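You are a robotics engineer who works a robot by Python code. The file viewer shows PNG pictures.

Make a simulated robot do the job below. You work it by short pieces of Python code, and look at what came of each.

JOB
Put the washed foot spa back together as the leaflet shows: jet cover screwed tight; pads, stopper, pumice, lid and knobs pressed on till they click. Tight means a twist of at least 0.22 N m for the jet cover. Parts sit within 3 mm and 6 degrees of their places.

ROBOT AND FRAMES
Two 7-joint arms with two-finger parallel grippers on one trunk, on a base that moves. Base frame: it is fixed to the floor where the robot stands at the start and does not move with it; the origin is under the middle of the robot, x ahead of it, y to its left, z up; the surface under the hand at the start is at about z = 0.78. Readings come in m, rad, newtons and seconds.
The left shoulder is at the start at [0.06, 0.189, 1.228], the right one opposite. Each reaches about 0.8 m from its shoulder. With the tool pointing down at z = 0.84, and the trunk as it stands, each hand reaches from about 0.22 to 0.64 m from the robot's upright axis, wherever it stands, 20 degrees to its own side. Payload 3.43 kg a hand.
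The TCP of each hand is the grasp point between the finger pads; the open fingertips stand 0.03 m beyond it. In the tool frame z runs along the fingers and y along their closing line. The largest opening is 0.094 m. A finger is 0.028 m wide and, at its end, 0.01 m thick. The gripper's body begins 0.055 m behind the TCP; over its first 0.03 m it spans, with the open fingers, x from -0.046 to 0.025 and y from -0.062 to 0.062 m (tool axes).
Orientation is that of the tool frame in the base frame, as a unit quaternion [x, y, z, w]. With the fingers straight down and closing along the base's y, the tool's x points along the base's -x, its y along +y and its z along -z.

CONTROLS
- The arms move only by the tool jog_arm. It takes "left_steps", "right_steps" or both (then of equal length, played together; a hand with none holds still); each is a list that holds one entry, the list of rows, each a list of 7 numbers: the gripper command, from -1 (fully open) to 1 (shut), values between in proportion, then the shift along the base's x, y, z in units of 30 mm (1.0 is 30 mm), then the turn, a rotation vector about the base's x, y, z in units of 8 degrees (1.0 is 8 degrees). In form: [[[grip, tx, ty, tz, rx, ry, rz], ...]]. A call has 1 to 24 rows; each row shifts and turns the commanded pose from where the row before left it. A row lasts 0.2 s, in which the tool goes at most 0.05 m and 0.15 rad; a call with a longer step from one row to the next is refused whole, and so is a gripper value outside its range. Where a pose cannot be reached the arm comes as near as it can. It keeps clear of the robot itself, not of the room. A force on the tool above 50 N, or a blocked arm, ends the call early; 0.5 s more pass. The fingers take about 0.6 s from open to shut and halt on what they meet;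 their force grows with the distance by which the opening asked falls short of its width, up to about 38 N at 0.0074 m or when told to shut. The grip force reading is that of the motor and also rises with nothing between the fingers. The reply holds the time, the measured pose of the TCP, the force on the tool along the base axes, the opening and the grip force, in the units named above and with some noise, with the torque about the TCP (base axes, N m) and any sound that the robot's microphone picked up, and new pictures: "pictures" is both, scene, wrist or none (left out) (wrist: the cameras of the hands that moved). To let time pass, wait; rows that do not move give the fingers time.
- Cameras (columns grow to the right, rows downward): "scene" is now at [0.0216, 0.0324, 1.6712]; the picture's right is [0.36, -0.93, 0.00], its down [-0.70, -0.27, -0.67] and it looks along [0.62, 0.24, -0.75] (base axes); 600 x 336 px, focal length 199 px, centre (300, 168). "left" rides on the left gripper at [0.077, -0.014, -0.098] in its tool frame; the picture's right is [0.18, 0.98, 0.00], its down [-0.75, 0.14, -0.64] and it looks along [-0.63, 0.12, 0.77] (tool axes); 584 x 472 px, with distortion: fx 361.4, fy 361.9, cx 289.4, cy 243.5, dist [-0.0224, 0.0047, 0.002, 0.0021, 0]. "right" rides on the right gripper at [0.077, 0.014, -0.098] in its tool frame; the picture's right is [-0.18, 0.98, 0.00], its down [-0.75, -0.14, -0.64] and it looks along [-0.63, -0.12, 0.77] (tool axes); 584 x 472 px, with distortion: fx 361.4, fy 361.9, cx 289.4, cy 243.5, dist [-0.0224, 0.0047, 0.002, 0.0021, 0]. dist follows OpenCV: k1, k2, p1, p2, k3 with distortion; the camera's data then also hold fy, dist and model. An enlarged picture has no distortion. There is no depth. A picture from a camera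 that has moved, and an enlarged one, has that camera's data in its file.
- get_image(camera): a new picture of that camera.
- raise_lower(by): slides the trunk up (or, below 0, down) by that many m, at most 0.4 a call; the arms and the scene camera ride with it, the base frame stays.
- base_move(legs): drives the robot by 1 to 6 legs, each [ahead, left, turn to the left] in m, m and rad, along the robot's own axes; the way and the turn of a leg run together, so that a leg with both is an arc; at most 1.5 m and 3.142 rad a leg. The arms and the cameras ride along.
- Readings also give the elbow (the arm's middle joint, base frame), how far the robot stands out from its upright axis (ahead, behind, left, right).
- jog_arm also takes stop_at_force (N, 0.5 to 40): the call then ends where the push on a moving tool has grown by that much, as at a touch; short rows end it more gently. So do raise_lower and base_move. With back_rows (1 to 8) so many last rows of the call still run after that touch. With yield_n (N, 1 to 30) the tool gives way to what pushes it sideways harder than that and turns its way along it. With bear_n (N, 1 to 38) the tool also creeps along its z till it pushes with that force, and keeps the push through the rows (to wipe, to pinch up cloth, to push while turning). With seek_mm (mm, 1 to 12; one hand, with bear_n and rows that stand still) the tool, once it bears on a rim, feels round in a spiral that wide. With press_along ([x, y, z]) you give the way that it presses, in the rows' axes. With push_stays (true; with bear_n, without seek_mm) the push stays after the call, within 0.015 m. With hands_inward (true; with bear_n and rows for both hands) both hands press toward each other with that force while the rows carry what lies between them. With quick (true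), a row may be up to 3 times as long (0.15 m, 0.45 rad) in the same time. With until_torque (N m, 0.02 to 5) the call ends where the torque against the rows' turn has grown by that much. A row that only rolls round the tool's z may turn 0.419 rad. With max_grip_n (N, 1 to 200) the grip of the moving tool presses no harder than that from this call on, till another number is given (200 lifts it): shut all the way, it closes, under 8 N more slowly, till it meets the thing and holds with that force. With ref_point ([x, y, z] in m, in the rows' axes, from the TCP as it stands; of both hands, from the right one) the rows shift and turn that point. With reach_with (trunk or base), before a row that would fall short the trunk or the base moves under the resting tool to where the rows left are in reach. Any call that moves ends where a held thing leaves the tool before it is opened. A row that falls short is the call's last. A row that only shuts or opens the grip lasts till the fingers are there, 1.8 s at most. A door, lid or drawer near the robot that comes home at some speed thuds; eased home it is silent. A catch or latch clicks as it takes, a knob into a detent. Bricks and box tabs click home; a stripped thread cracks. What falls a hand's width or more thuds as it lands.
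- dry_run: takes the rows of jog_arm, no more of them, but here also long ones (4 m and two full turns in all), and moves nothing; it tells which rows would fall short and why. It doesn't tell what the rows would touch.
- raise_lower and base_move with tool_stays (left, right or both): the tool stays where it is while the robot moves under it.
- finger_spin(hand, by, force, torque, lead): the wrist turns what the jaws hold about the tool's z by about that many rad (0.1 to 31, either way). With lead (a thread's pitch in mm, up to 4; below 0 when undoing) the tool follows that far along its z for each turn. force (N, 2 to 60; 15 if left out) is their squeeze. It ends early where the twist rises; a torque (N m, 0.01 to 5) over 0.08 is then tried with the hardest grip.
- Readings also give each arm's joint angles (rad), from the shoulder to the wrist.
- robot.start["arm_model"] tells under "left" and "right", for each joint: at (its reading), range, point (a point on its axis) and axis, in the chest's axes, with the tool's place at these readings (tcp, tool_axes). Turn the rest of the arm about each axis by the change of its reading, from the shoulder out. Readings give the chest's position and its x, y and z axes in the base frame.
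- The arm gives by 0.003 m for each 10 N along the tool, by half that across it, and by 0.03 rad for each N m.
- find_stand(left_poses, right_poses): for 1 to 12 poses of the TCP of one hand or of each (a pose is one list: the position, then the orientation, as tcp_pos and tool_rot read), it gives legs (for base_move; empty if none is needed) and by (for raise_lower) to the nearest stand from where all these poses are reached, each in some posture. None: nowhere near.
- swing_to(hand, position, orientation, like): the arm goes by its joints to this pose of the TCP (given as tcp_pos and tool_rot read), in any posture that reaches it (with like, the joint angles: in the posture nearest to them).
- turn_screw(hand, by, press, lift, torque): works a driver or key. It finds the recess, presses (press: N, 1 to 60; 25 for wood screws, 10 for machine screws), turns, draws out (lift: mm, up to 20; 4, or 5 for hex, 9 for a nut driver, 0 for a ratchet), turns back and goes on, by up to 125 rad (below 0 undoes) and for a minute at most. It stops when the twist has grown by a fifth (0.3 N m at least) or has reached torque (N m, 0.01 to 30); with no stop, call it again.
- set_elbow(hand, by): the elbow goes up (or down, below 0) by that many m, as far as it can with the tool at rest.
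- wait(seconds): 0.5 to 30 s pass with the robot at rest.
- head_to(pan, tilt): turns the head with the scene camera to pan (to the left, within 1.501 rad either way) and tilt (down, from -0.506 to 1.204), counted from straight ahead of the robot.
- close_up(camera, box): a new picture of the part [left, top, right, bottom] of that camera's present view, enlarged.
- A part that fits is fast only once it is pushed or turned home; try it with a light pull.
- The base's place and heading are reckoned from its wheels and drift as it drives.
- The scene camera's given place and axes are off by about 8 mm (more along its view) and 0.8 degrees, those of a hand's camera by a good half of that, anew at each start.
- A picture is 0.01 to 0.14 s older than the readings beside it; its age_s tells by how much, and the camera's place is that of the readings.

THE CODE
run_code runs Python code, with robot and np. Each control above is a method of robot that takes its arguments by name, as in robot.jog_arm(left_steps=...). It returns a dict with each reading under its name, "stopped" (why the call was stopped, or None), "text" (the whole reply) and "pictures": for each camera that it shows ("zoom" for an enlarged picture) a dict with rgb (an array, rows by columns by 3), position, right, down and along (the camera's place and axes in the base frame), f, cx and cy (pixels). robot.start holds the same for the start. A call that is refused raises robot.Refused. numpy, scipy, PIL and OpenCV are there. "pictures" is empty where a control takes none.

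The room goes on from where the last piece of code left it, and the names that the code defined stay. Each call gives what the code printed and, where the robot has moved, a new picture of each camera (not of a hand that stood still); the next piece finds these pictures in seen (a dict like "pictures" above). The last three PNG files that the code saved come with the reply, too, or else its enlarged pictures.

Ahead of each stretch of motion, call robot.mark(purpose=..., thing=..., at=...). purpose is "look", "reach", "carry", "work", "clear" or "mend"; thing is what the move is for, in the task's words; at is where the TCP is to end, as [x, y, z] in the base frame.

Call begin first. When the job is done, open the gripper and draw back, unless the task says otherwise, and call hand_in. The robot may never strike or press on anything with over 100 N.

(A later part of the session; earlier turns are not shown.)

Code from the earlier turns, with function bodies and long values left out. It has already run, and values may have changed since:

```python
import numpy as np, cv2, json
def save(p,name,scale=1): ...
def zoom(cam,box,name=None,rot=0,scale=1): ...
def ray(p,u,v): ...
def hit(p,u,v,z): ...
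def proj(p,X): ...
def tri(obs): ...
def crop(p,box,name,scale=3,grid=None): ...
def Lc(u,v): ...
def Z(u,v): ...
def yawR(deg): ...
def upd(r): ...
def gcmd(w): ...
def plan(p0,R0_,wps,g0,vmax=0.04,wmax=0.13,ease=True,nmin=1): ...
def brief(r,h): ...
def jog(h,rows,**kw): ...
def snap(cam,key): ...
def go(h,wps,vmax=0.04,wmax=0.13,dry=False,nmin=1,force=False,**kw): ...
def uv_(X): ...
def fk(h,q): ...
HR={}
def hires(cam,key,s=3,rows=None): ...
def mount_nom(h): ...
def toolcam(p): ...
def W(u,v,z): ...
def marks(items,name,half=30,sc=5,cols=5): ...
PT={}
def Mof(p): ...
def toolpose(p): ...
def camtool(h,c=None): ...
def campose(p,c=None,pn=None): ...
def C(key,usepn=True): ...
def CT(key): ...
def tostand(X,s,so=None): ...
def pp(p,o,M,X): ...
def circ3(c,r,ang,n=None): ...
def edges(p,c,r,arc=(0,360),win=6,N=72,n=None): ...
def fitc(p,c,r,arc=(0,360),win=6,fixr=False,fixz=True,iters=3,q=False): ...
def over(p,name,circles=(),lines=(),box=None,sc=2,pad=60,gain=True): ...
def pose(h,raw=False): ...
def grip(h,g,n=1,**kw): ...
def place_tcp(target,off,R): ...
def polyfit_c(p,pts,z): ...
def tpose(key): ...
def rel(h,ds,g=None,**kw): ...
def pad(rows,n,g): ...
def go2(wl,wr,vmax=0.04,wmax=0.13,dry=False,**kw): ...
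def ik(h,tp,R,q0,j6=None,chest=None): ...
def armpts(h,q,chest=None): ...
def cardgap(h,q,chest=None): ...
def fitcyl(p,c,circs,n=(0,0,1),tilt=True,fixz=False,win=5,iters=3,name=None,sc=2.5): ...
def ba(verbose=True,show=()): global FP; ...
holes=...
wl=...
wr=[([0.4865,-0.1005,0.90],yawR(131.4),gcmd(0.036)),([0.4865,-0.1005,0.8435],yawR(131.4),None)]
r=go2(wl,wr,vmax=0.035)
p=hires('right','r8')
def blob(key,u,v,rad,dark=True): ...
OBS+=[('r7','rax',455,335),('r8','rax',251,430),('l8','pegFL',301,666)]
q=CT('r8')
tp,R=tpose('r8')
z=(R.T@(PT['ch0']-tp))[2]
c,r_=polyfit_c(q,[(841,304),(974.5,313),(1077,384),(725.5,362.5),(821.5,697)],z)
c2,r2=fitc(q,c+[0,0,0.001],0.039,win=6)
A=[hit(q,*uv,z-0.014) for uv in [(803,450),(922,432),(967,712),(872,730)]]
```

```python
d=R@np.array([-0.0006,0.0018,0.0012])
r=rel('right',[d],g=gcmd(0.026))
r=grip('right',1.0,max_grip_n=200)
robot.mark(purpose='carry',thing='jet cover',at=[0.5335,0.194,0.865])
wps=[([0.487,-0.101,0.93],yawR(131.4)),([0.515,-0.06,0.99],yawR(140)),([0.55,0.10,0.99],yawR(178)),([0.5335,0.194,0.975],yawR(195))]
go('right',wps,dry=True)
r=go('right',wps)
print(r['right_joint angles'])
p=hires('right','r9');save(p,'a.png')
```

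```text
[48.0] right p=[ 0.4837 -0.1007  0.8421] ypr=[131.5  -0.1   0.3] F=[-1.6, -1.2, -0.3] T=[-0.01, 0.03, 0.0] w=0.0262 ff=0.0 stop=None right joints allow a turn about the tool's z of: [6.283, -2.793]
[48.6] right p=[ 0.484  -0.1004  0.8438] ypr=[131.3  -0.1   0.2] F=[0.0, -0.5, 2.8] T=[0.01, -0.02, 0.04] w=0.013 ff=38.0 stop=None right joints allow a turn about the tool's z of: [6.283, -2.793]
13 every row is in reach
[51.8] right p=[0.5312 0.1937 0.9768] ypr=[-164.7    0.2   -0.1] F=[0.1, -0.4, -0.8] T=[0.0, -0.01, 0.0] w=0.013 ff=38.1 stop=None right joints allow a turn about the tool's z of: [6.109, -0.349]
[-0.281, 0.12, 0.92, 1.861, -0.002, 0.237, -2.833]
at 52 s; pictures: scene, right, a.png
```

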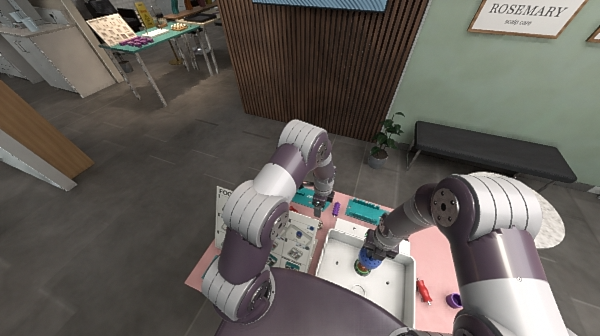

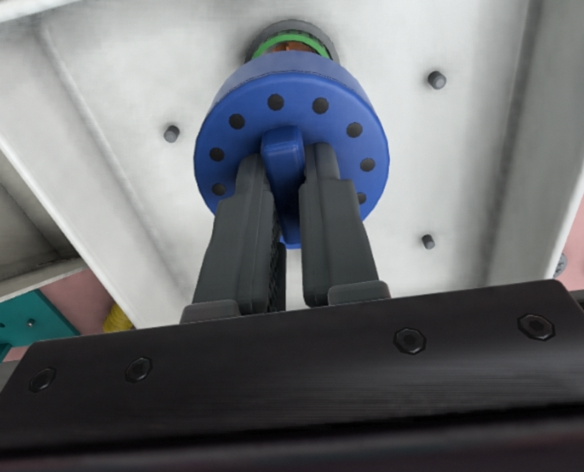

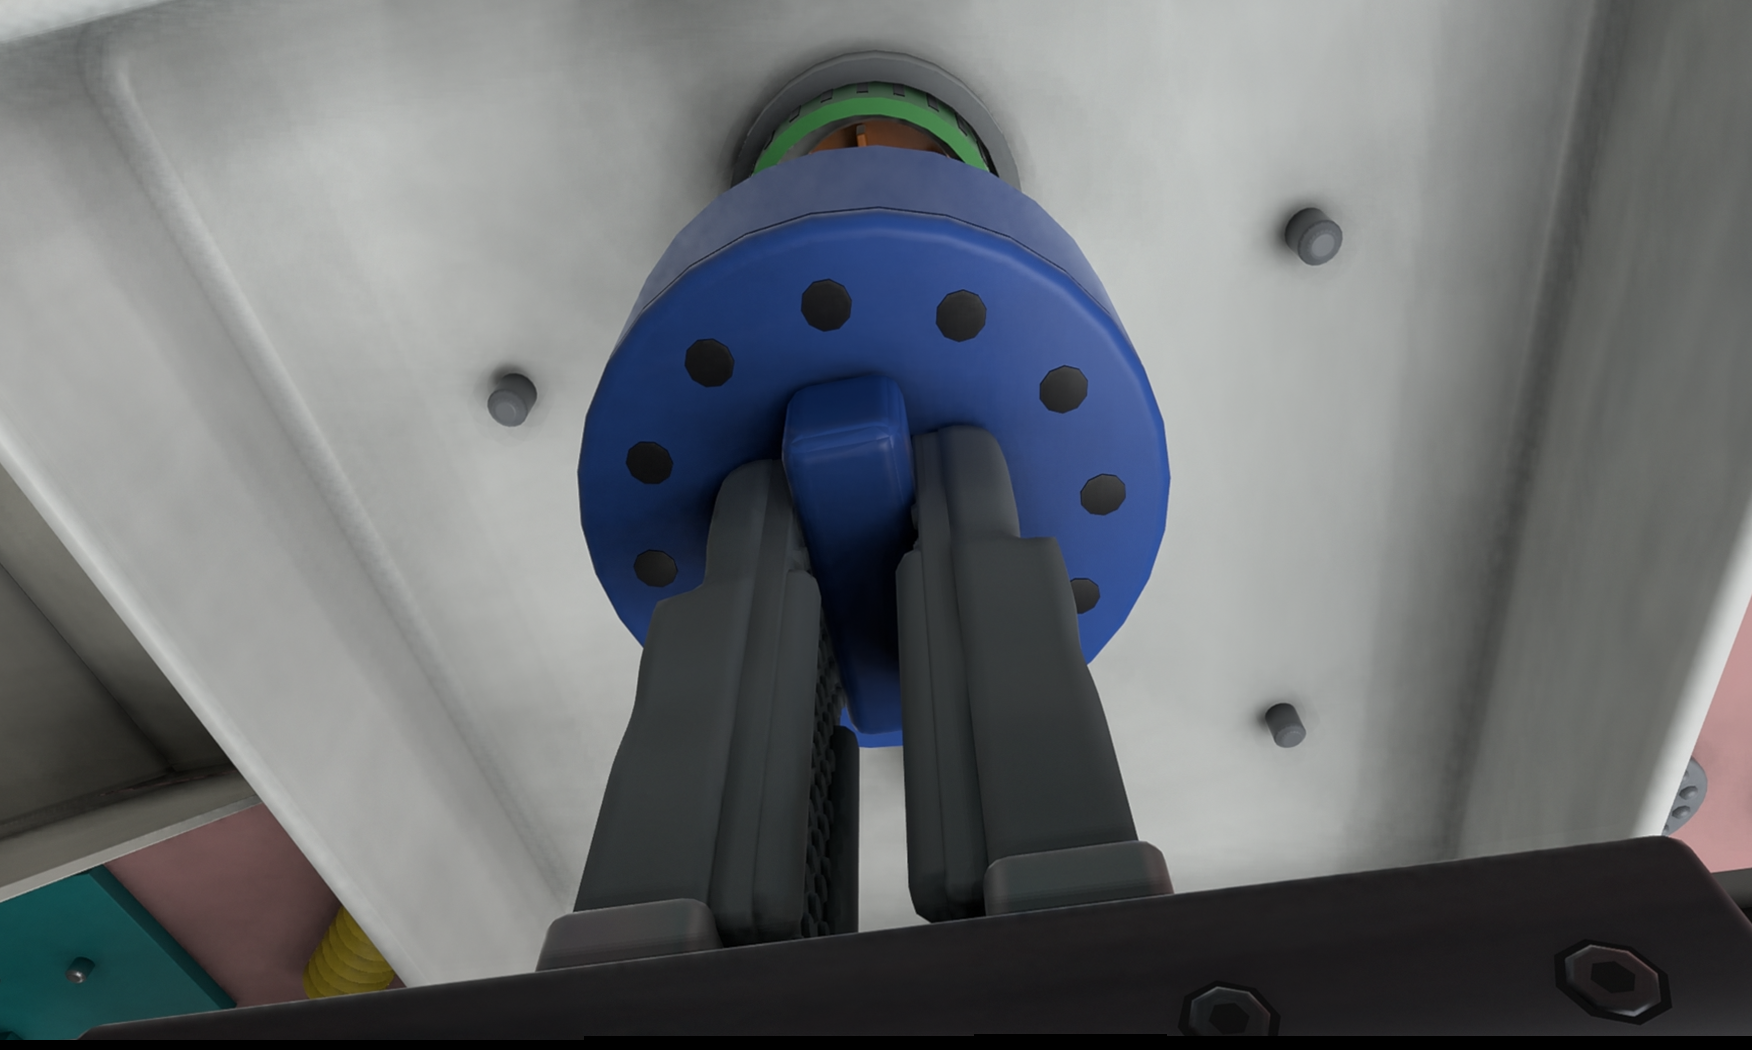

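```python
marks([('r9','pegFL',507,409),('r9','pegFR',1321,245),('r9','pegNR',1290,736),('l8','pegFL',301,666)],'a.png',cols=4)
q=CT('r9');c,r_=polyfit_c(q,[(826,305),(961,315),(1063.5,389),(1103,494.5),(709.5,362.5),(649,462.5),(656,568)],0.032);print(c,r_)
hc,hn=fitcyl(q,c,[(0.0304*0+0.0392,0.001,(-110,-60)),(0.0392,0.001,(60,110)),(0.0392,0.001,(174,186)),(0.0392,0.0315,(-45,45)),(0.0392,0.003,(-40,40))],tilt=False,name='b.png')
```

```text
[ 0.0001 -0.0001  0.032 ] 0.03029625630577982
cyl [ 0.0004 -0.0001  0.0325] tilt deg [0. 0.] inl 1.00 69
b.png box [516, 87, 1229, 805] sc 1.53
at 52 s; pictures: a.png, b.png
```

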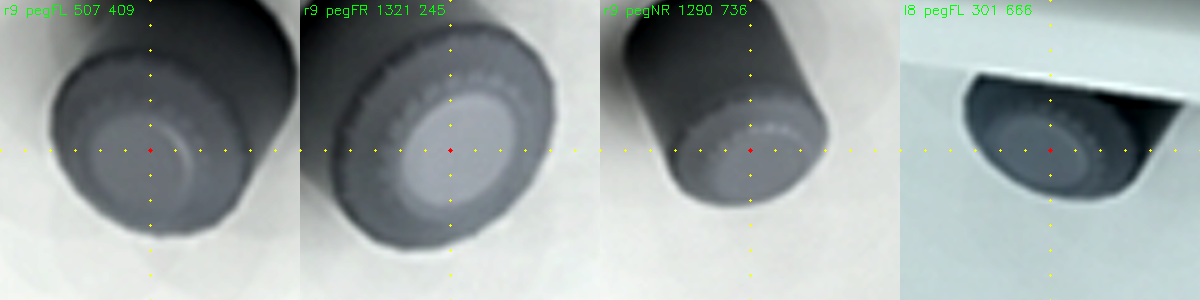

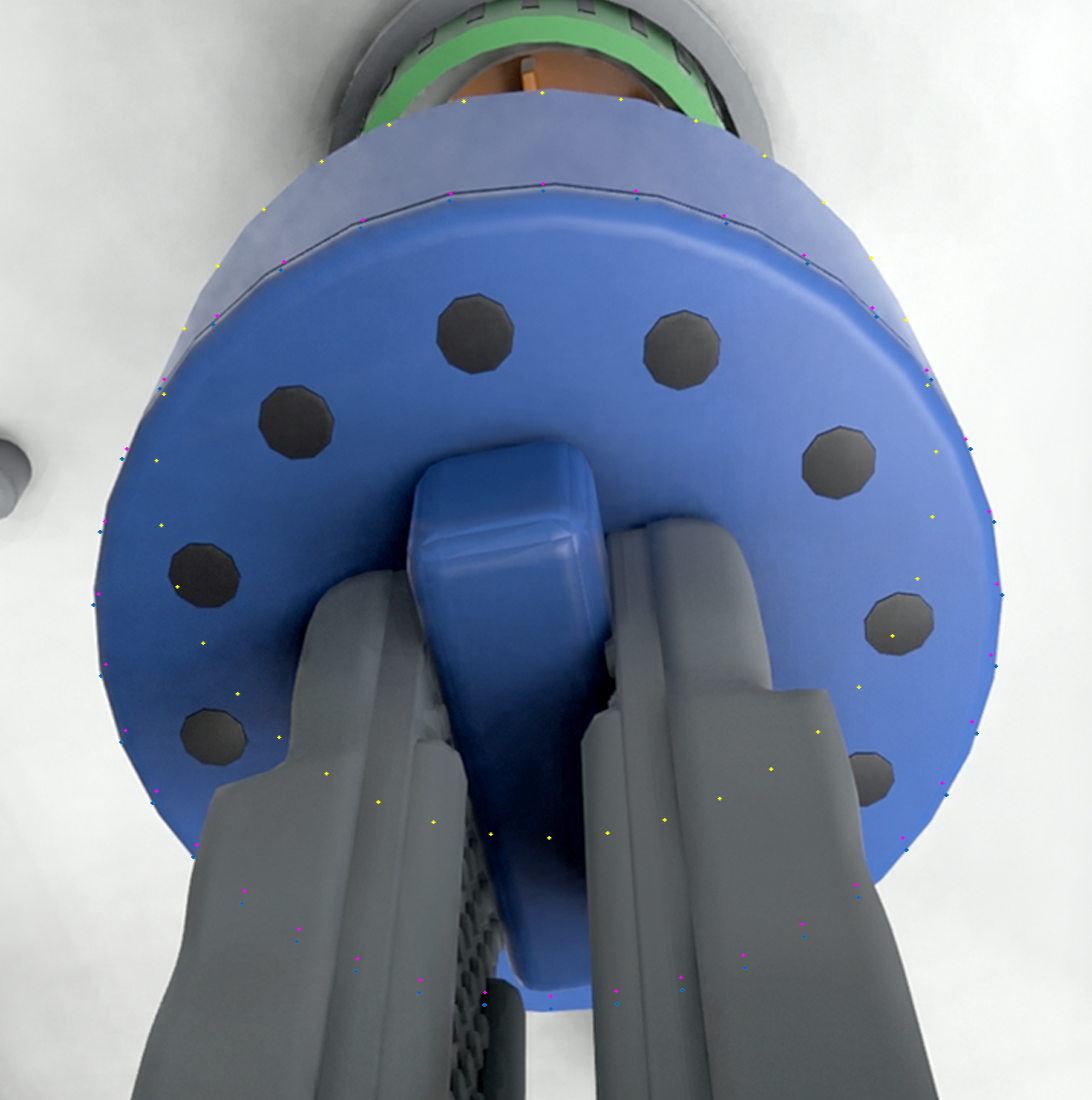

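```python
OBS=[o for o in OBS if not(o[0]=='l8' and o[1]=='pegFL')]
OBS+=[('r9','pegFL',504.3,412),('r9','pegFR',1322.8,244.4),('r9','pegNR',1291,738.8),('l8','pegFL',299.2,666.4)]
ba(show=('seat','pegFL','pegFR','pegNR','pin'))
tp,R=tpose('r9');bot=tp+R@(hc+[0,0,0.0315]);d=PT['seat']-bot;print(bot,d)
dz=d[2]+0.005
r=rel('right',[[d[0]*0.5,d[1]*0.5,dz*0.22],[d[0]*0.5,d[1]*0.5,dz*0.3],[0,0,dz*0.25],[0,0,dz*0.15],[0,0,dz*0.08]])
p=hires('right','r10');save(p,'a.png')
```

```text
left [ 6.32 -4.6  -3.74  6.28  0.87  2.33] +- [0.4  0.26 0.8  1.44 2.27 1.08]
right [-4.9  -1.5   2.39 -0.23 -3.54  1.34] +- [0.39 0.26 0.78 1.54 2.02 1.16]
rms 0.33 stands {}
pin [0.5331 0.1939 0.8228] [0.3 0.3 1. ]
pegFR [0.5386 0.0914 0.8113] [0.3 0.5 1. ]
pegFL [0.4834 0.2831 0.8117] [0.3 0.4 1. ]
seat [0.5332 0.1939 0.8089] [0.3 0.3 1. ]
pegNR [0.3935 0.0502 0.8121] [0.9 1.  1.5]
pn l8 [-0.3 -0.3  0.3 -0.3  0.2 -0.1]
pn r8 [ 0.9 -0.7  0.1 -0.  -0.2 -0.3]
pn r9 [ 0.1  0.2 -0.  -0.1  0.1 -0.3]
[0.5323 0.1944 0.9126] [ 0.0009 -0.0005 -0.1037]
[53.9] right p=[0.533  0.1942 0.8779] ypr=[-164.7    0.2    0. ] F=[0.5, 0.8, 0.6] T=[0.0, 0.01, 0.0] w=0.013 ff=38.1 stop=None right joints allow a turn about the tool's z of: [6.283, -2.967]
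at 54 s; pictures: scene, right, a.png
```

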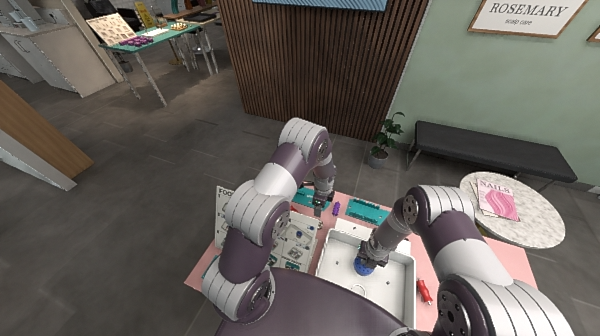

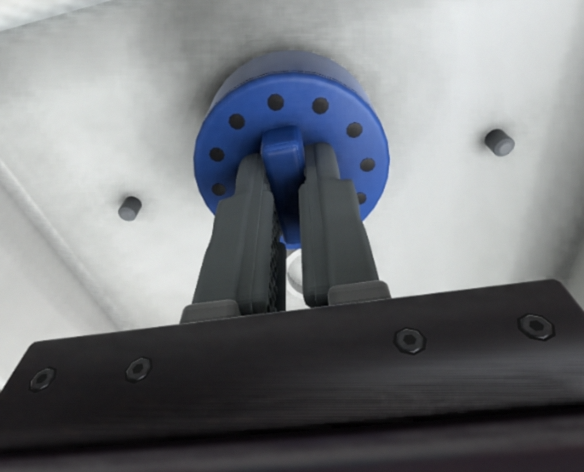

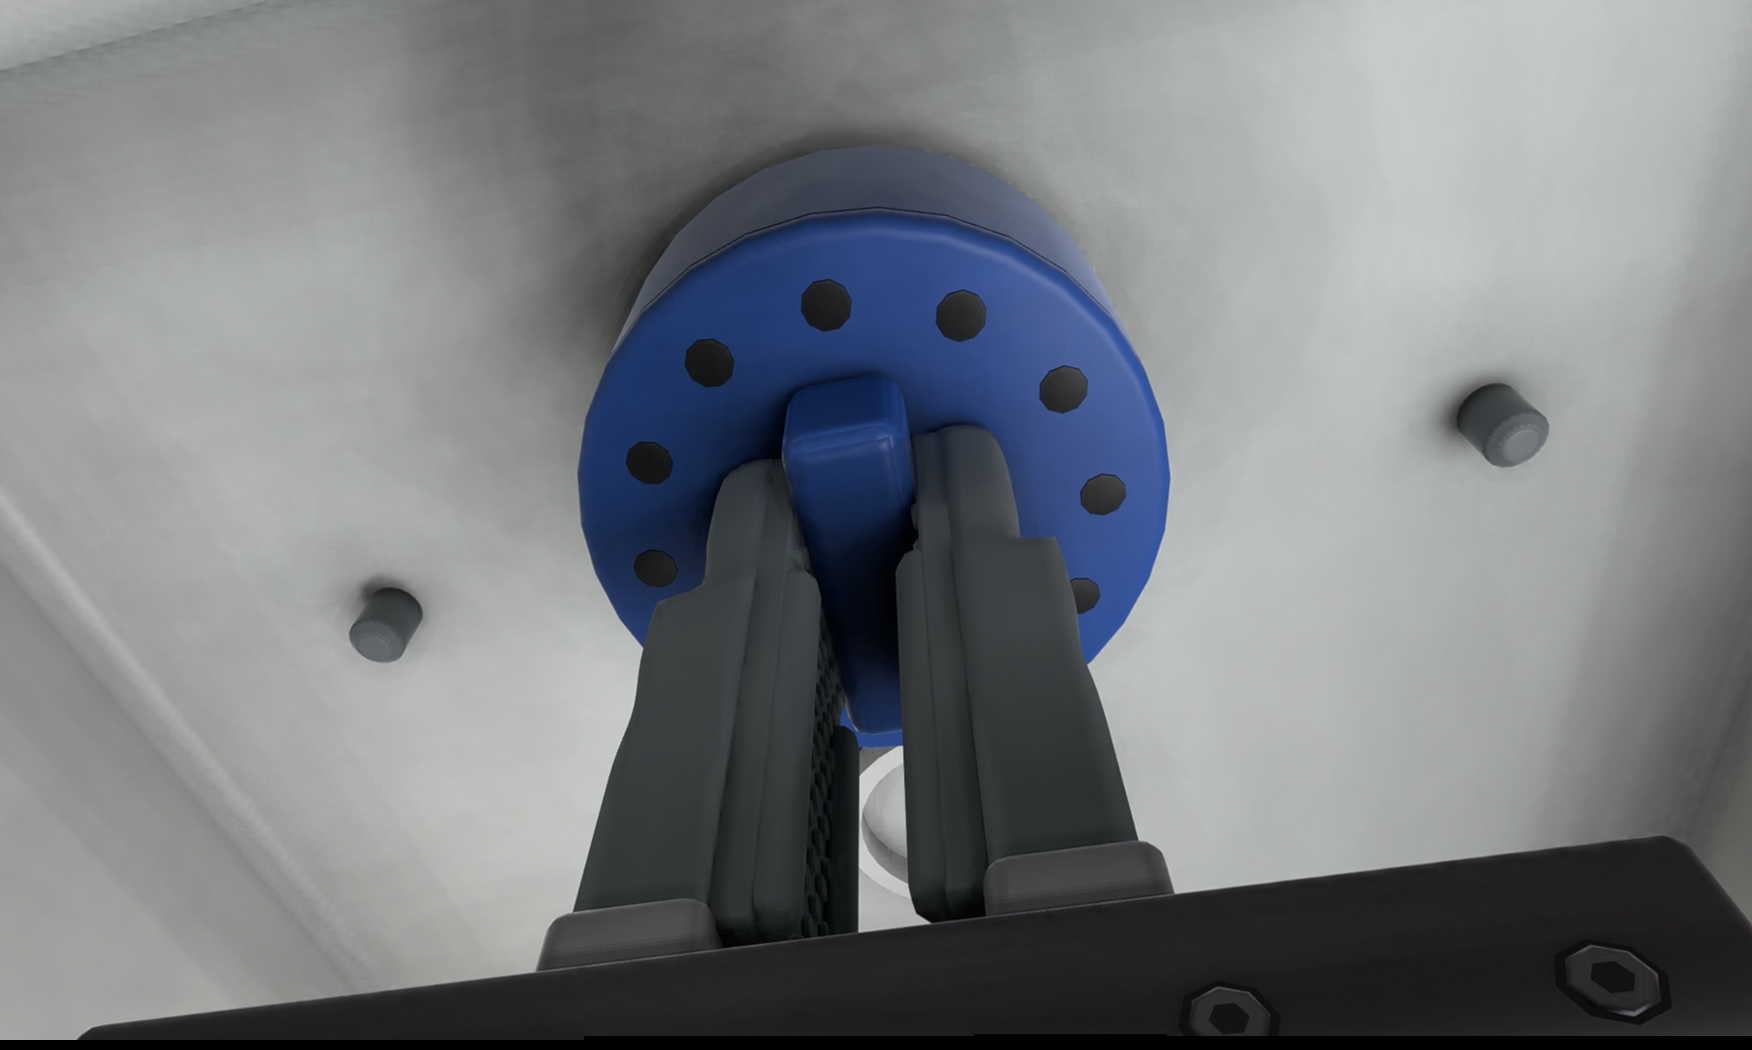

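```python
def refine_pt(key,name,r,win=3):
    """centre of a small flat top face near the prediction"""
    p=C(key);X=PT[name] if HR[key]['stand']==1 else tostand(PT[name],HR[key]['stand'])
    return p,X
p=C('r10')
for n,uv in [('pegFL',(374.5,643)),('pegFR',(1522,443.5))]:
    c,r_=fitc(p,hit(p,*uv,0.8115),0.0028,win=3);OBS.append(('r10',n,*proj(p,c)[0]))
marks([(o[0],o[1],round(o[2],1),round(o[3],1)) for o in OBS[-2:]],'a.png',cols=2)
ba(show=('seat',))
tp,R=tpose('r10');bot=tp+R@(hc+[0,0,0.0315]);d=PT['seat']-bot;print(bot,d)
```

```text
circle [0.4849 0.2815 0.8115] r 0.0030 n 53 inl 0.83 px [374.8 644.6]
circle [0.5388 0.0902 0.8115] r 0.0029 n 65 inl 0.91 px [1522.  446.]
left [ 6.25 -4.65 -3.66  5.89  1.02  2.26] +- [0.38 0.25 0.8  1.42 2.23 1.08]
right [-4.97 -1.3   2.49  1.17 -3.45  1.81] +- [0.37 0.25 0.78 1.46 2.01 1.15]
rms 0.36 stands {}
seat [0.5332 0.1937 0.8088] [0.3 0.3 1. ]
pn r10 [-0.3  1.   0.3  1.   0.3  1. ]
pn r8 [ 1.  -0.7  0.2 -0.  -0.3 -0.3]
pn r9 [ 0.3 -0.1 -0.1 -0.7 -0.1 -1.3]
[0.5347 0.1953 0.8141] [-0.0015 -0.0016 -0.0053]
at 54 s; pictures: a.png
```

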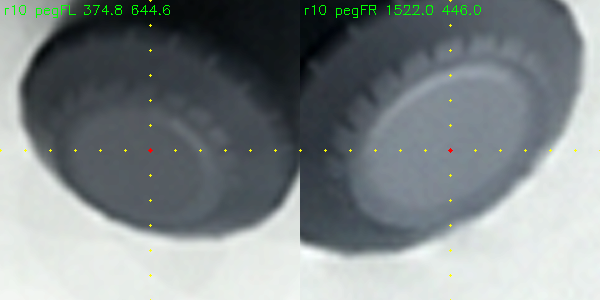

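```python
r=rel('right',[[-0.0013,-0.0014,-0.002],[0,0,-0.002]]+[[0,0,-0.002]]*7,stop_at_force=5)
p=hires('right','r11');crop(p,(300,60,1600,800),'a.png',1);print(toolpose(p)[0],r['right_joint angles'])
```

```text
[55.4] right p=[0.5337 0.1926 0.8696] ypr=[-164.7    0.2    0. ] F=[-0.9, 1.5, -0.8] T=[0.01, -0.05, 0.0] w=0.013 ff=38.1 stop=stopped in row 5 (right hand): the force on the tool changed by as much as was asked; the commanded pose now lies on the row's line, as far along as the tool got right joints allow a turn about the tool's z of: [6.283, -2.967] | stopped in row 5 (right hand): the force on the tool changed by as much as was asked; the commanded pose now lies on the row's line, as far along as the tool got
[0.5335 0.1933 0.8698] [-0.276, 0.394, 1.138, 1.55, -0.014, 0.054, -2.826]
at 55 s; pictures: scene, right, a.png
```

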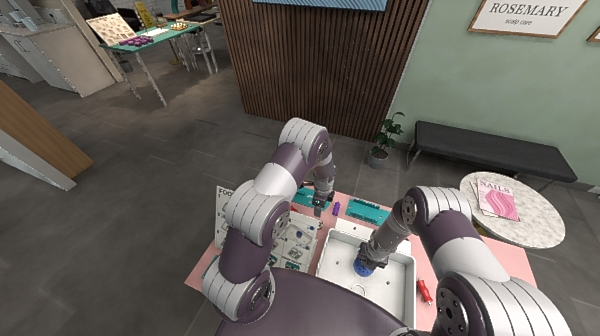

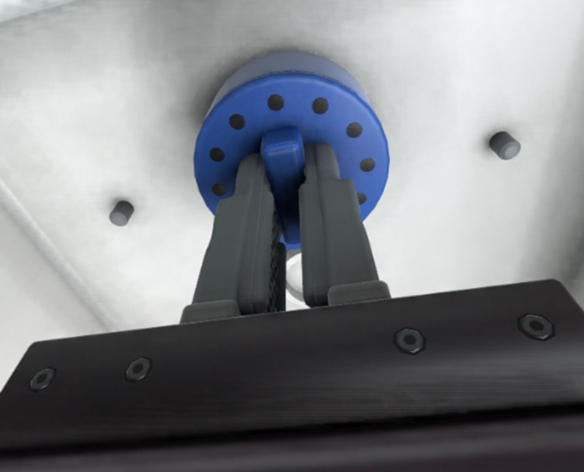

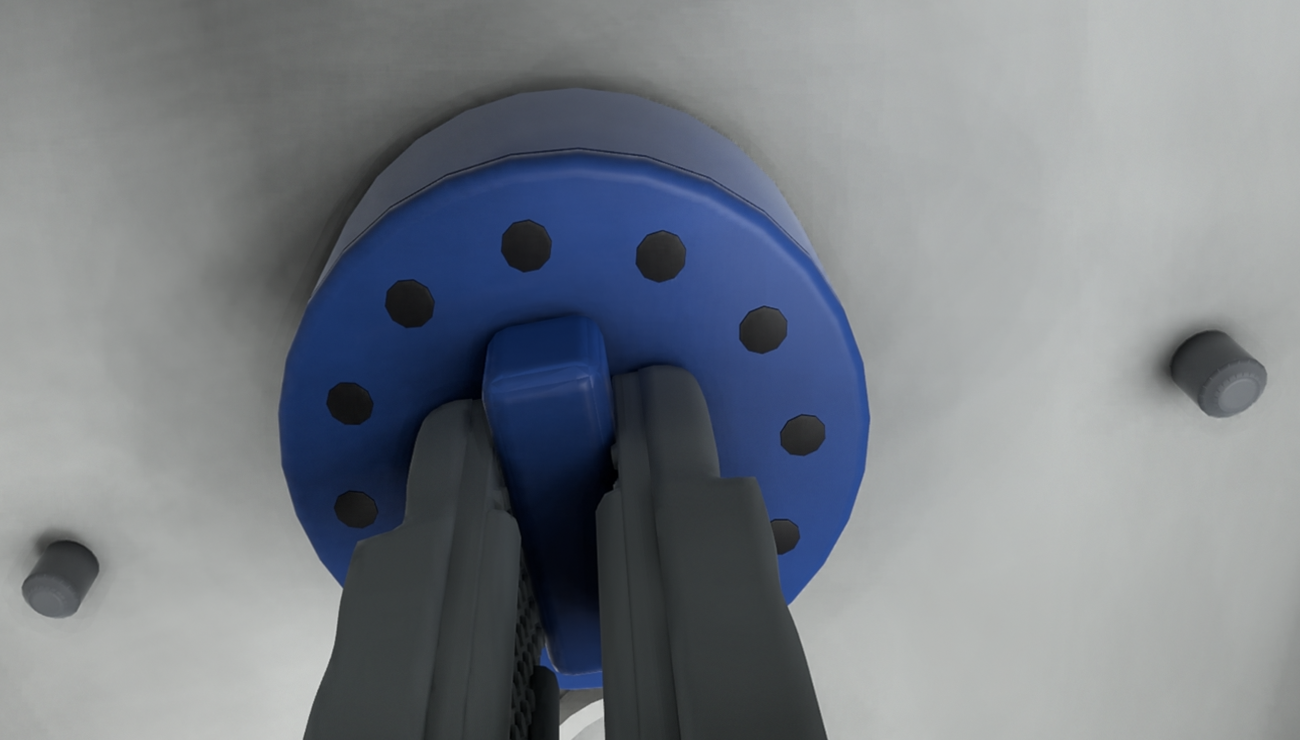

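```python
robot.mark(purpose='work',thing='jet cover',at=[0.5335,0.1937,0.864])
r=rel('right',[[0,0,0,0,0,-7.5]]*24,bear_n=5,until_torque=0.15)
print(r['right_joint angles'])
```

```text
[60.6] right p=[0.5326 0.1931 0.8672] ypr=[15.2  0.1 -0.1] F=[4.5, 0.2, 4.9] T=[-0.03, 0.0, 0.04] w=0.013 ff=38.2 stop=None right joints allow a turn about the tool's z of: [5.411, -6.109]
[-0.276, 0.361, 1.208, 1.478, -0.007, 0.096, 0.307]
at 61 s; pictures: scene, right
```

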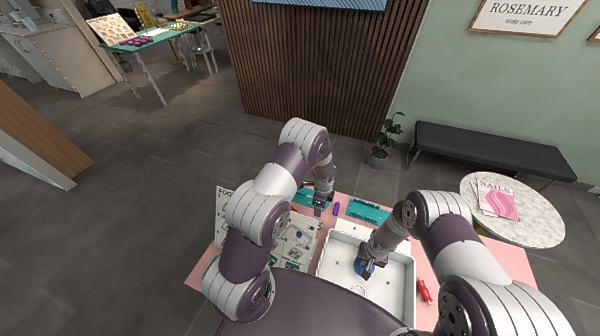

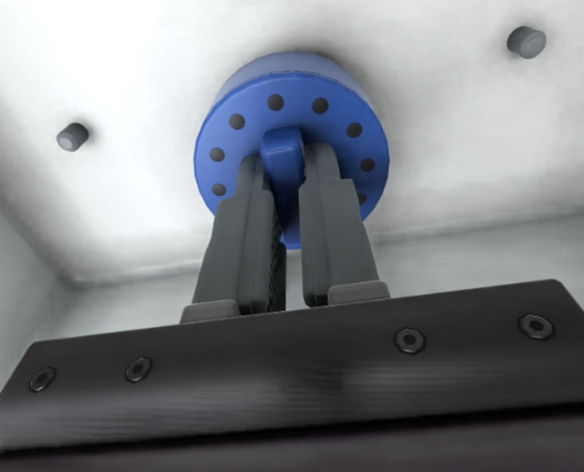

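```python
r=rel('right',[[0.0006,0,0,0,0,-5.5]]+[[0,0,0,0,0,-5.5]]*23,bear_n=5,until_torque=0.2)
print(r['right_joint angles'])
```

```text
[65.7] right p=[0.5328 0.1915 0.866 ] ypr=[-116.7    0.3    0. ] F=[1.9, -2.2, 6.5] T=[-0.03, 0.0, 0.04] w=0.013 ff=38.0 stop=None right joints allow a turn about the tool's z of: [3.142, -5.585]
[-0.272, 0.492, 1.007, 1.635, 0.663, 0.002, 1.937]
at 66 s; pictures: scene, right
```

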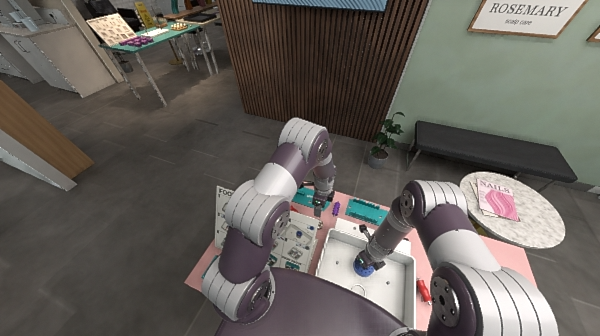

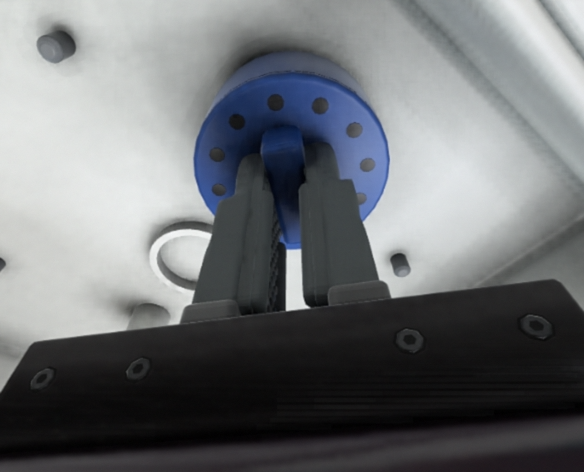

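```python
print(robot.dry_run(right_steps=[[[1,0,0,0,0,0,-5/8]]*24])['text'])
r=rel('right',[[0,0,0,0,0,-5]]*24,bear_n=5,until_torque=0.2)
print(r['right_joint angles'])
```

```text
every row is in reach
[70.9] right p=[0.5326 0.1917 0.8659] ypr=[122.9   0.2   0. ] F=[-2.4, 2.7, 5.4] T=[0.0, -0.01, 0.05] w=0.013 ff=38.2 stop=None right joints allow a turn about the tool's z of: [1.047, -6.283]
[-0.278, 0.511, 0.988, 1.641, 1.773, -0.003, 2.932]
at 71 s; pictures: scene, right
```

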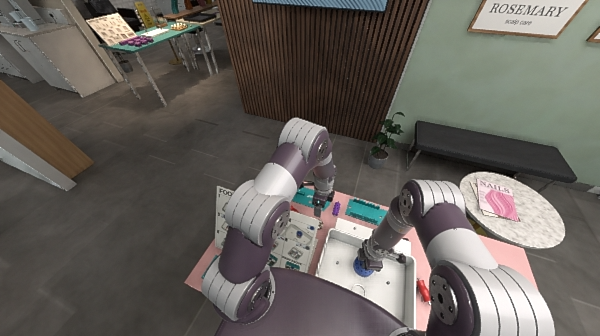

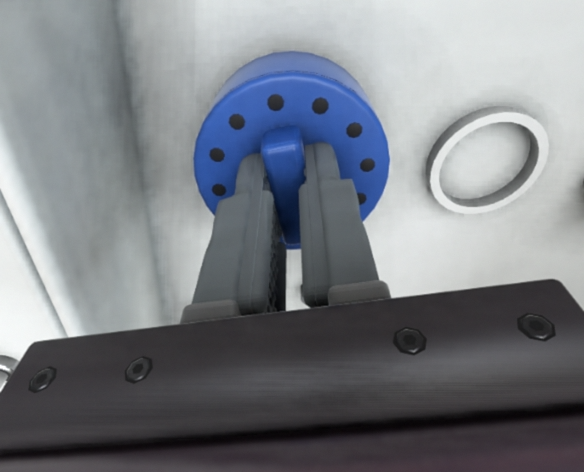

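```python
print(pose('right')[0]);p=hires('right','r12')
print(robot.dry_run(right_steps=[[[1,0,0,0,0,0,-5/8]]*11])['text'])
r=rel('right',[[0,0,0,0,0,-5]]*11,bear_n=5,until_torque=0.2)
print(r['right_joint angles'],pose('right')[0])
```

```text
[0.5341 0.1944 0.8638]
every row is in reach
[73.5] right p=[0.5319 0.193  0.8662] ypr=[68.1  0.1  0.1] F=[1.0, 1.2, 5.7] T=[-0.03, 0.06, 0.07] w=0.013 ff=37.7 stop=None right joints allow a turn about the tool's z of: [0.175, -6.283]
[-0.278, 0.513, 0.988, 1.637, 2.628, -0.005, 3.032] [0.534  0.1938 0.8649]
at 73 s; pictures: scene, right, 413_zoom.png, 414_zoom.png, 415_zoom.png
```

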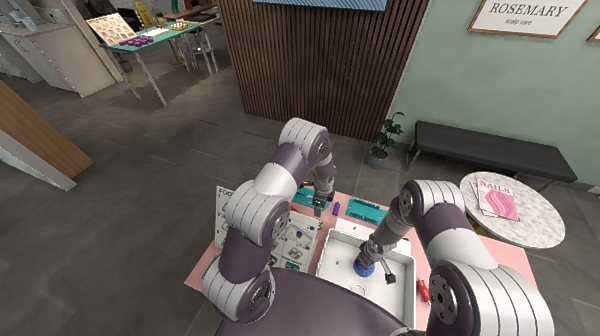

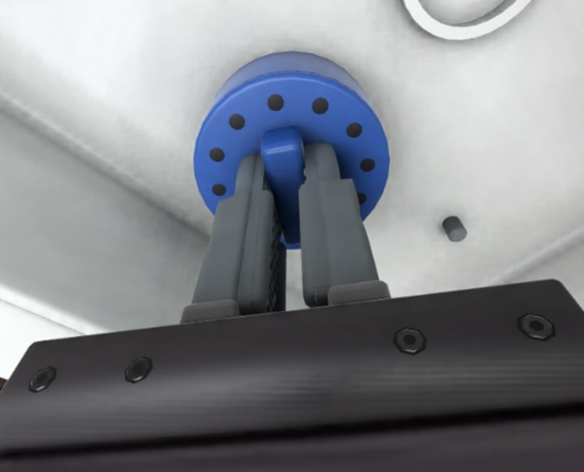

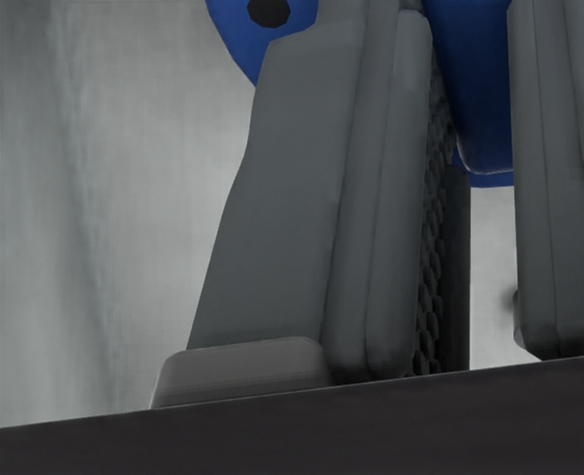

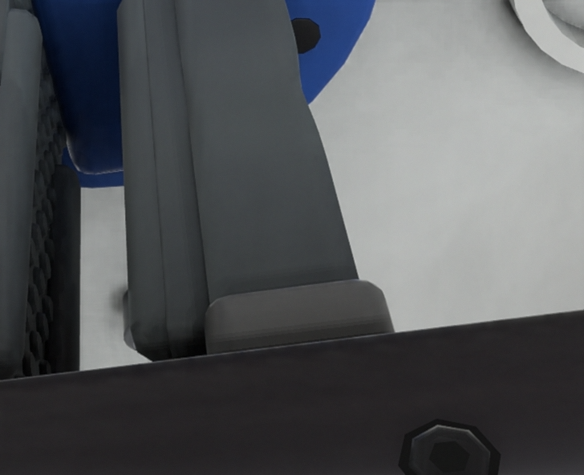

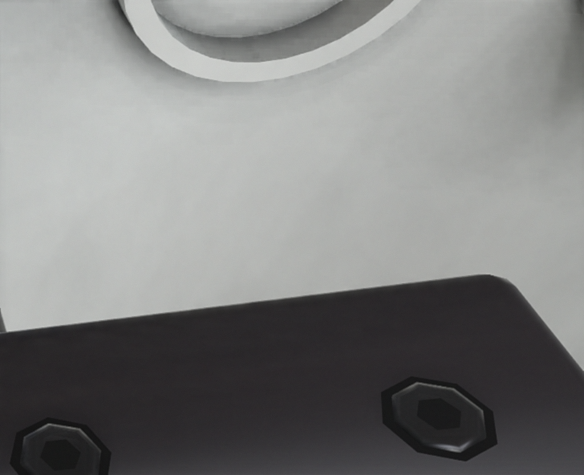

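```python
g=gcmd(0.062)
rows=[[g,0,0,0.002/0.03,0,0,0]]*1+[[g,0,0,0,0,0,0]]*1+[[g,0,0,0,0,0,22.5/8]]*16
print(robot.dry_run(right_steps=[rows])['text'])
r=grip('right',g)
r=jog('right',[[g,0,0,0.002/0.03,0,0,0]]+[[g,0,0,0,0,0,22.5/8]]*16)
print(r['right_joint angles'])
p=hires('right','r13');crop(p,(300,60,1600,800),'a.png',1);print(toolpose(p)[0])
```

```text
every row is in reach
[74.5] right p=[0.5322 0.1939 0.8656] ypr=[68.1  0.2  0.1] F=[-0.3, 0.0, -0.1] T=[0.01, 0.01, 0.01] w=0.0623 ff=0.0 stop=None right joints allow a turn about the tool's z of: [0.175, -6.283]
[78.3] right p=[0.5317 0.1929 0.8654] ypr=[68.6 -0.1 -0.1] F=[-0.1, 0.5, -0.4] T=[-0.01, 0.01, -0.02] w=0.0623 ff=0.2 stop=None right joints allow a turn about the tool's z of: [3.491, -5.236]
[-0.274, 0.499, 1.002, 1.637, -0.471, 0.0, -0.162]
[0.5329 0.1934 0.8655]
at 78 s; pictures: scene, right, a.png
```

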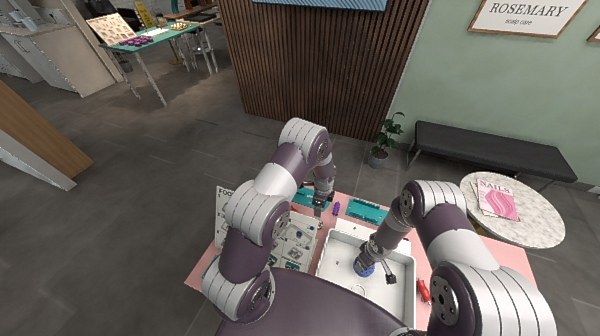

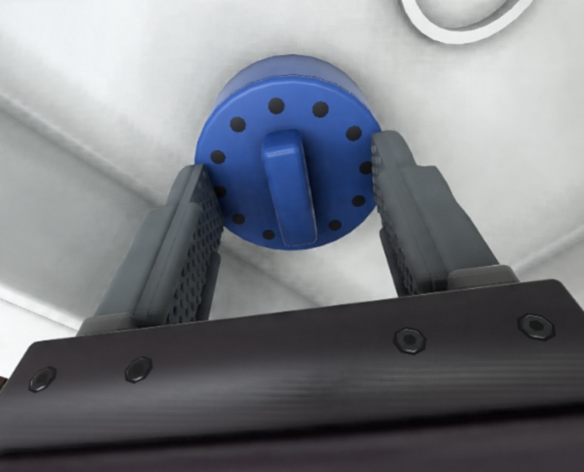

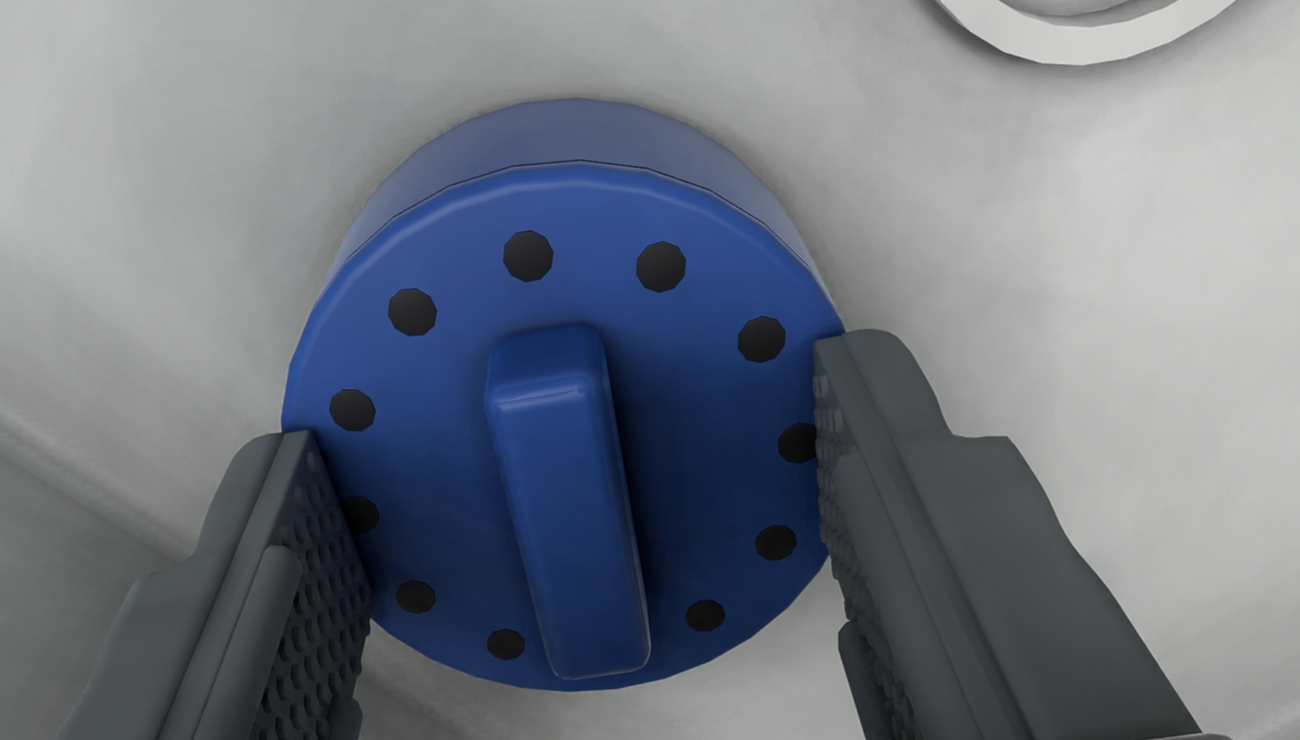

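```python
q=CT('r13');pts=[(828,316),(961,326.5),(1061.5,399),(712.5,372),(652.5,470),(715.5,657),(805.5,704),(1005,675),(1075.5,602.5)]
for z in (0.032,0.033,0.034): print(polyfit_c(q,pts,z))
c,_=polyfit_c(q,pts,0.0333);tp,R=toolpose(HR['r13']);d=R@np.array([c[0],c[1],0.0008]);print(d)
r=rel('right',[d],g=gcmd(0.03))
r=grip('right',1.0)
r=rel('right',[[0,0,0,0,0,-4]]*24,bear_n=5,until_torque=0.22)
print(r['right_joint angles'],pose('right')[0])
```

```text
(array([-0.0009, -0.0003,  0.032 ]), np.float64(0.030083446021391125))
(array([-0.0015, -0.0004,  0.033 ]), np.float64(0.03031938514859425))
(array([-0.0021, -0.0005,  0.034 ]), np.float64(0.03055532427579736))
[ 0.0011  0.0014 -0.0008]
[79.1] right p=[0.5328 0.1937 0.8644] ypr=[68.1  0.2 -0.1] F=[-0.5, 0.2, 1.5] T=[0.01, 0.03, -0.03] w=0.0299 ff=0.0 stop=None right joints allow a turn about the tool's z of: [3.491, -5.236]
[79.7] right p=[0.5327 0.1938 0.8644] ypr=[68.   0.1 -0.1] F=[-0.2, 1.1, 2.6] T=[0.03, 0.05, -0.02] w=0.013 ff=37.9 stop=None right joints allow a turn about the tool's z of: [3.491, -5.236]
[84.9] right p=[0.5328 0.1931 0.8624] ypr=[-28.    0.1  -0. ] F=[4.2, -4.9, 6.4] T=[-0.05, 0.05, 0.04] w=0.013 ff=38.5 stop=None right joints allow a turn about the tool's z of: [4.712, -6.283]
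[-0.274, 0.522, 0.983, 1.639, 0.389, 0.0, 0.661] [0.5351 0.1926 0.8632]
at 85 s; pictures: scene, right
```

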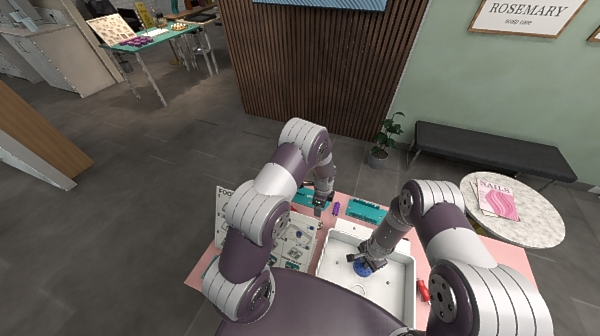

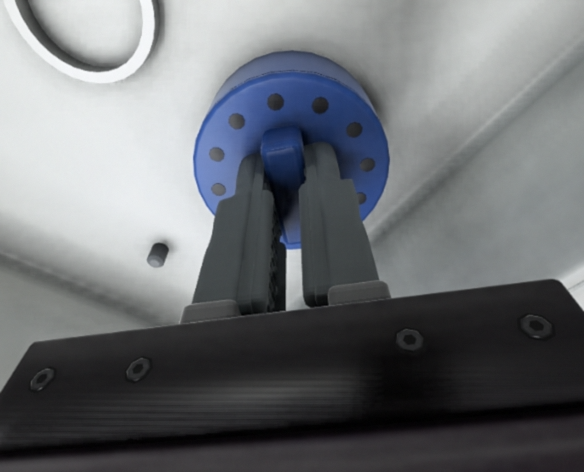

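```python
r=rel('right',[[0.0006,-0.0007,0,0,0,-3.5]]+[[0,0,0,0,0,-3.5]]*23,bear_n=5,until_torque=0.22)
print(r['right_joint angles'],pose('right')[0])
```

```text
[90.0] right p=[0.5328 0.1928 0.862 ] ypr=[-111.6    0.     0. ] F=[-2.4, -4.3, 5.5] T=[-0.05, 0.01, 0.02] w=0.013 ff=38.2 stop=None right joints allow a turn about the tool's z of: [3.316, -5.411]
[-0.272, 0.515, 0.998, 1.627, 1.127, 0.002, 1.384] [0.5342 0.1918 0.8622]
at 90 s; pictures: scene, right
```

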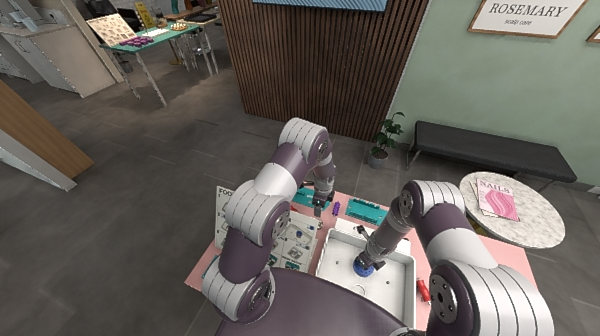

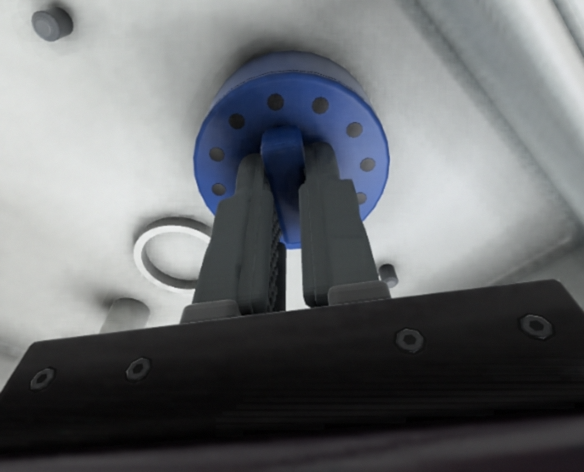

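```python
r=rel('right',[[-0.0003,-0.0005,0,0,0,-3.5]]+[[0,0,0,0,0,-3.5]]*23,bear_n=5,until_torque=0.24)
print(r['right_joint angles'],pose('right')[0])
```

```text
[93.3] right p=[0.5317 0.1932 0.8628] ypr=[-152.6    0.    -0.1] F=[-2.5, -0.2, 0.0] T=[-0.01, -0.03, -0.26] w=0.013 ff=38.1 stop=stopped in row 13 (right hand): the torque grew by the amount asked; the commanded pose is now the measured one right joints allow a turn about the tool's z of: [2.618, -6.283] | stopped in row 13 (right hand): the torque grew by the amount asked; the commanded pose is now the measured one
[-0.274, 0.501, 1.021, 1.618, 1.492, 0.002, 1.738] [0.5323 0.1924 0.8614]
at 93 s; pictures: scene, right
```

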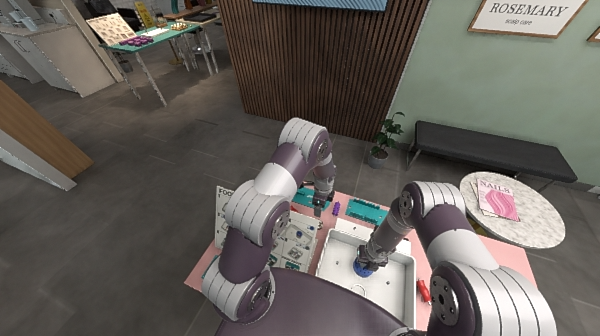

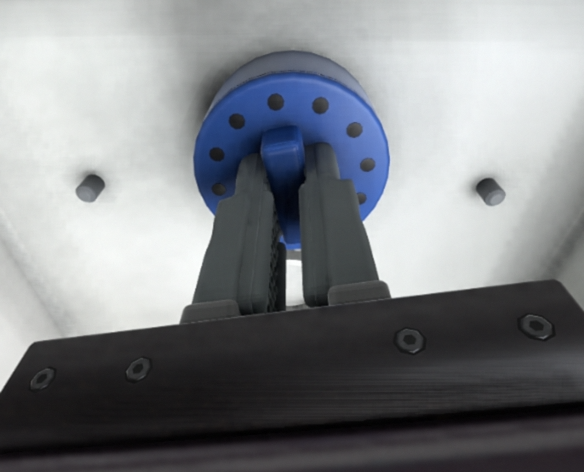

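```python
for i in range(8):
    r=rel('right',[[0,0,0,0,0,-0.6],[0,0,0],[0,0,0],[0,0,0]])
    if r['right_wrist_torque'][2]>=0.31: break
print(r['text'])
```

```text
[94.2] right p=[0.5317 0.1932 0.8628] ypr=[-152.8   -0.1   -0.1] F=[-1.8, 0.7, 2.2] T=[0.01, -0.01, -0.03] w=0.013 ff=37.9 stop=None right joints allow a turn about the tool's z of: [2.618, -6.283]
[95.1] right p=[0.5317 0.1932 0.8628] ypr=[-152.9   -0.1   -0.1] F=[-1.0, 1.2, 1.9] T=[0.0, -0.04, 0.21] w=0.013 ff=38.1 stop=None right joints allow a turn about the tool's z of: [2.618, -6.283]
[96.0] right p=[0.5317 0.1933 0.8628] ypr=[-153.3    0.1    0. ] F=[-2.1, -1.0, 2.7] T=[0.0, -0.03, 0.3] w=0.013 ff=37.9 stop=None right joints allow a turn about the tool's z of: [2.618, -6.283]
[96.9] right p=[0.5317 0.1933 0.8627] ypr=[-154.    -0.1   -0. ] F=[-2.6, -1.5, 2.8] T=[0.04, -0.02, 0.33] w=0.013 ff=37.7 stop=None right joints allow a turn about the tool's z of: [2.618, -6.283]
time_s: 96.9
left_tcp_pos: [0.5892, 0.4477, 0.9572]
left_tool_rot: [0.604, 0.797, 0.0, 0.003]
left_force: [-0.2, -0.2, 0.0]
left_mean force: [-0.13, 0.06, 0.29]
left_wrist_torque: [0.01, 0.02, 0.0]
left_gripper_width: 0.07
left_finger_force: 0.0
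left_joint angles: [-0.192, 0.67, 0.396, 1.656, 0.003, 0.415, -1.4]
left_elbow: [0.4456, 0.4328, 1.3966]
right_tcp_pos: [0.5317, 0.1933, 0.8627]
right_tool_rot: [0.974, 0.225, -0.001, 0.0]
right_force: [-2.6, -1.5, 2.8]
right_mean force: [-2.39, -0.79, 2.0]
right_wrist_torque: [0.04, -0.02, 0.33]
right_gripper_width: 0.013
right_finger_force: 37.7
right_joint angles: [-0.274, 0.51, 1.011, 1.621, 1.503, 0.002, 1.749]
right_elbow: [0.5033, 0.175, 1.3369]
right joints allow a turn about the tool's z of: [2.618, -6.283]
trunk travel left (down, up): [-0.798, 0.192]
robot x, y, heading: [0.1887, 0.2119, 0.288]
stands out: [0.501, 0.255, 0.266, 0.27]
chest position: [0.1894, 0.2104, 1.2247]
chest axes: [[0.9582, 0.2861, -0.0012], [-0.2861, 0.9582, -0.0001], [0.0011, 0.0004, 1.0]]
head pan, tilt: [0.37, 0.841]
at 97 s; pictures: scene
```

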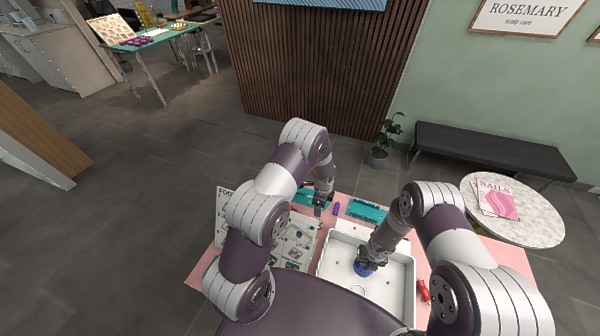

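```python
p=hires('right','r14')
p=C('r14')
for n in ['pegFL','pegFR']:
    c,r_=fitc(p,PT[n],0.0029,win=6);print(n,c-PT[n])
robot.mark(purpose='clear',thing='jet cover',at=[0.533,0.193,0.95])
r=grip('right',gcmd(0.04))
wps=[([0.533,0.193,0.93],None,None),([0.565,0.11,0.975],yawR(-160),gcmd(0.06)),([0.645,-0.135,0.965],yawR(-164),gcmd(0.066))]
go('right',wps,dry=True)
robot.mark(purpose='reach',thing='basket',at=[0.640,-0.138,0.835])
r=go('right',wps);print(r['right_joint angles'])
p=hires('right','r15');save(p,'a.png')
```

```text
circle [0.4832 0.2833 0.811 ] r 0.0031 n 64 inl 0.83 px [251.1 598. ]
pegFL [-0.0003  0.0002  0.    ]
circle [0.5385 0.091  0.8115] r 0.0028 n 67 inl 0.93 px [1499.6  588.4]
pegFR [-0.0001 -0.0003  0.    ]
[98.3] right p=[0.5321 0.193  0.8632] ypr=[-153.9   -0.1   -0. ] F=[0.8, 0.0, 0.5] T=[-0.03, -0.04, -0.02] w=0.0401 ff=0.0 stop=None right joints allow a turn about the tool's z of: [2.618, -6.283]
12 every row is in reach
[102.7] right p=[ 0.6445 -0.1329  0.9624] ypr=[-164.5    0.1    0. ] F=[-0.3, 1.1, 0.0] T=[0.03, 0.02, -0.01] w=0.0657 ff=0.0 stop=None right joints allow a turn about the tool's z of: [0.524, -5.411]
[0.773, 0.908, -0.147, 2.028, 0.01, 0.351, 2.377]
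at 103 s; pictures: scene, right, a.png
```

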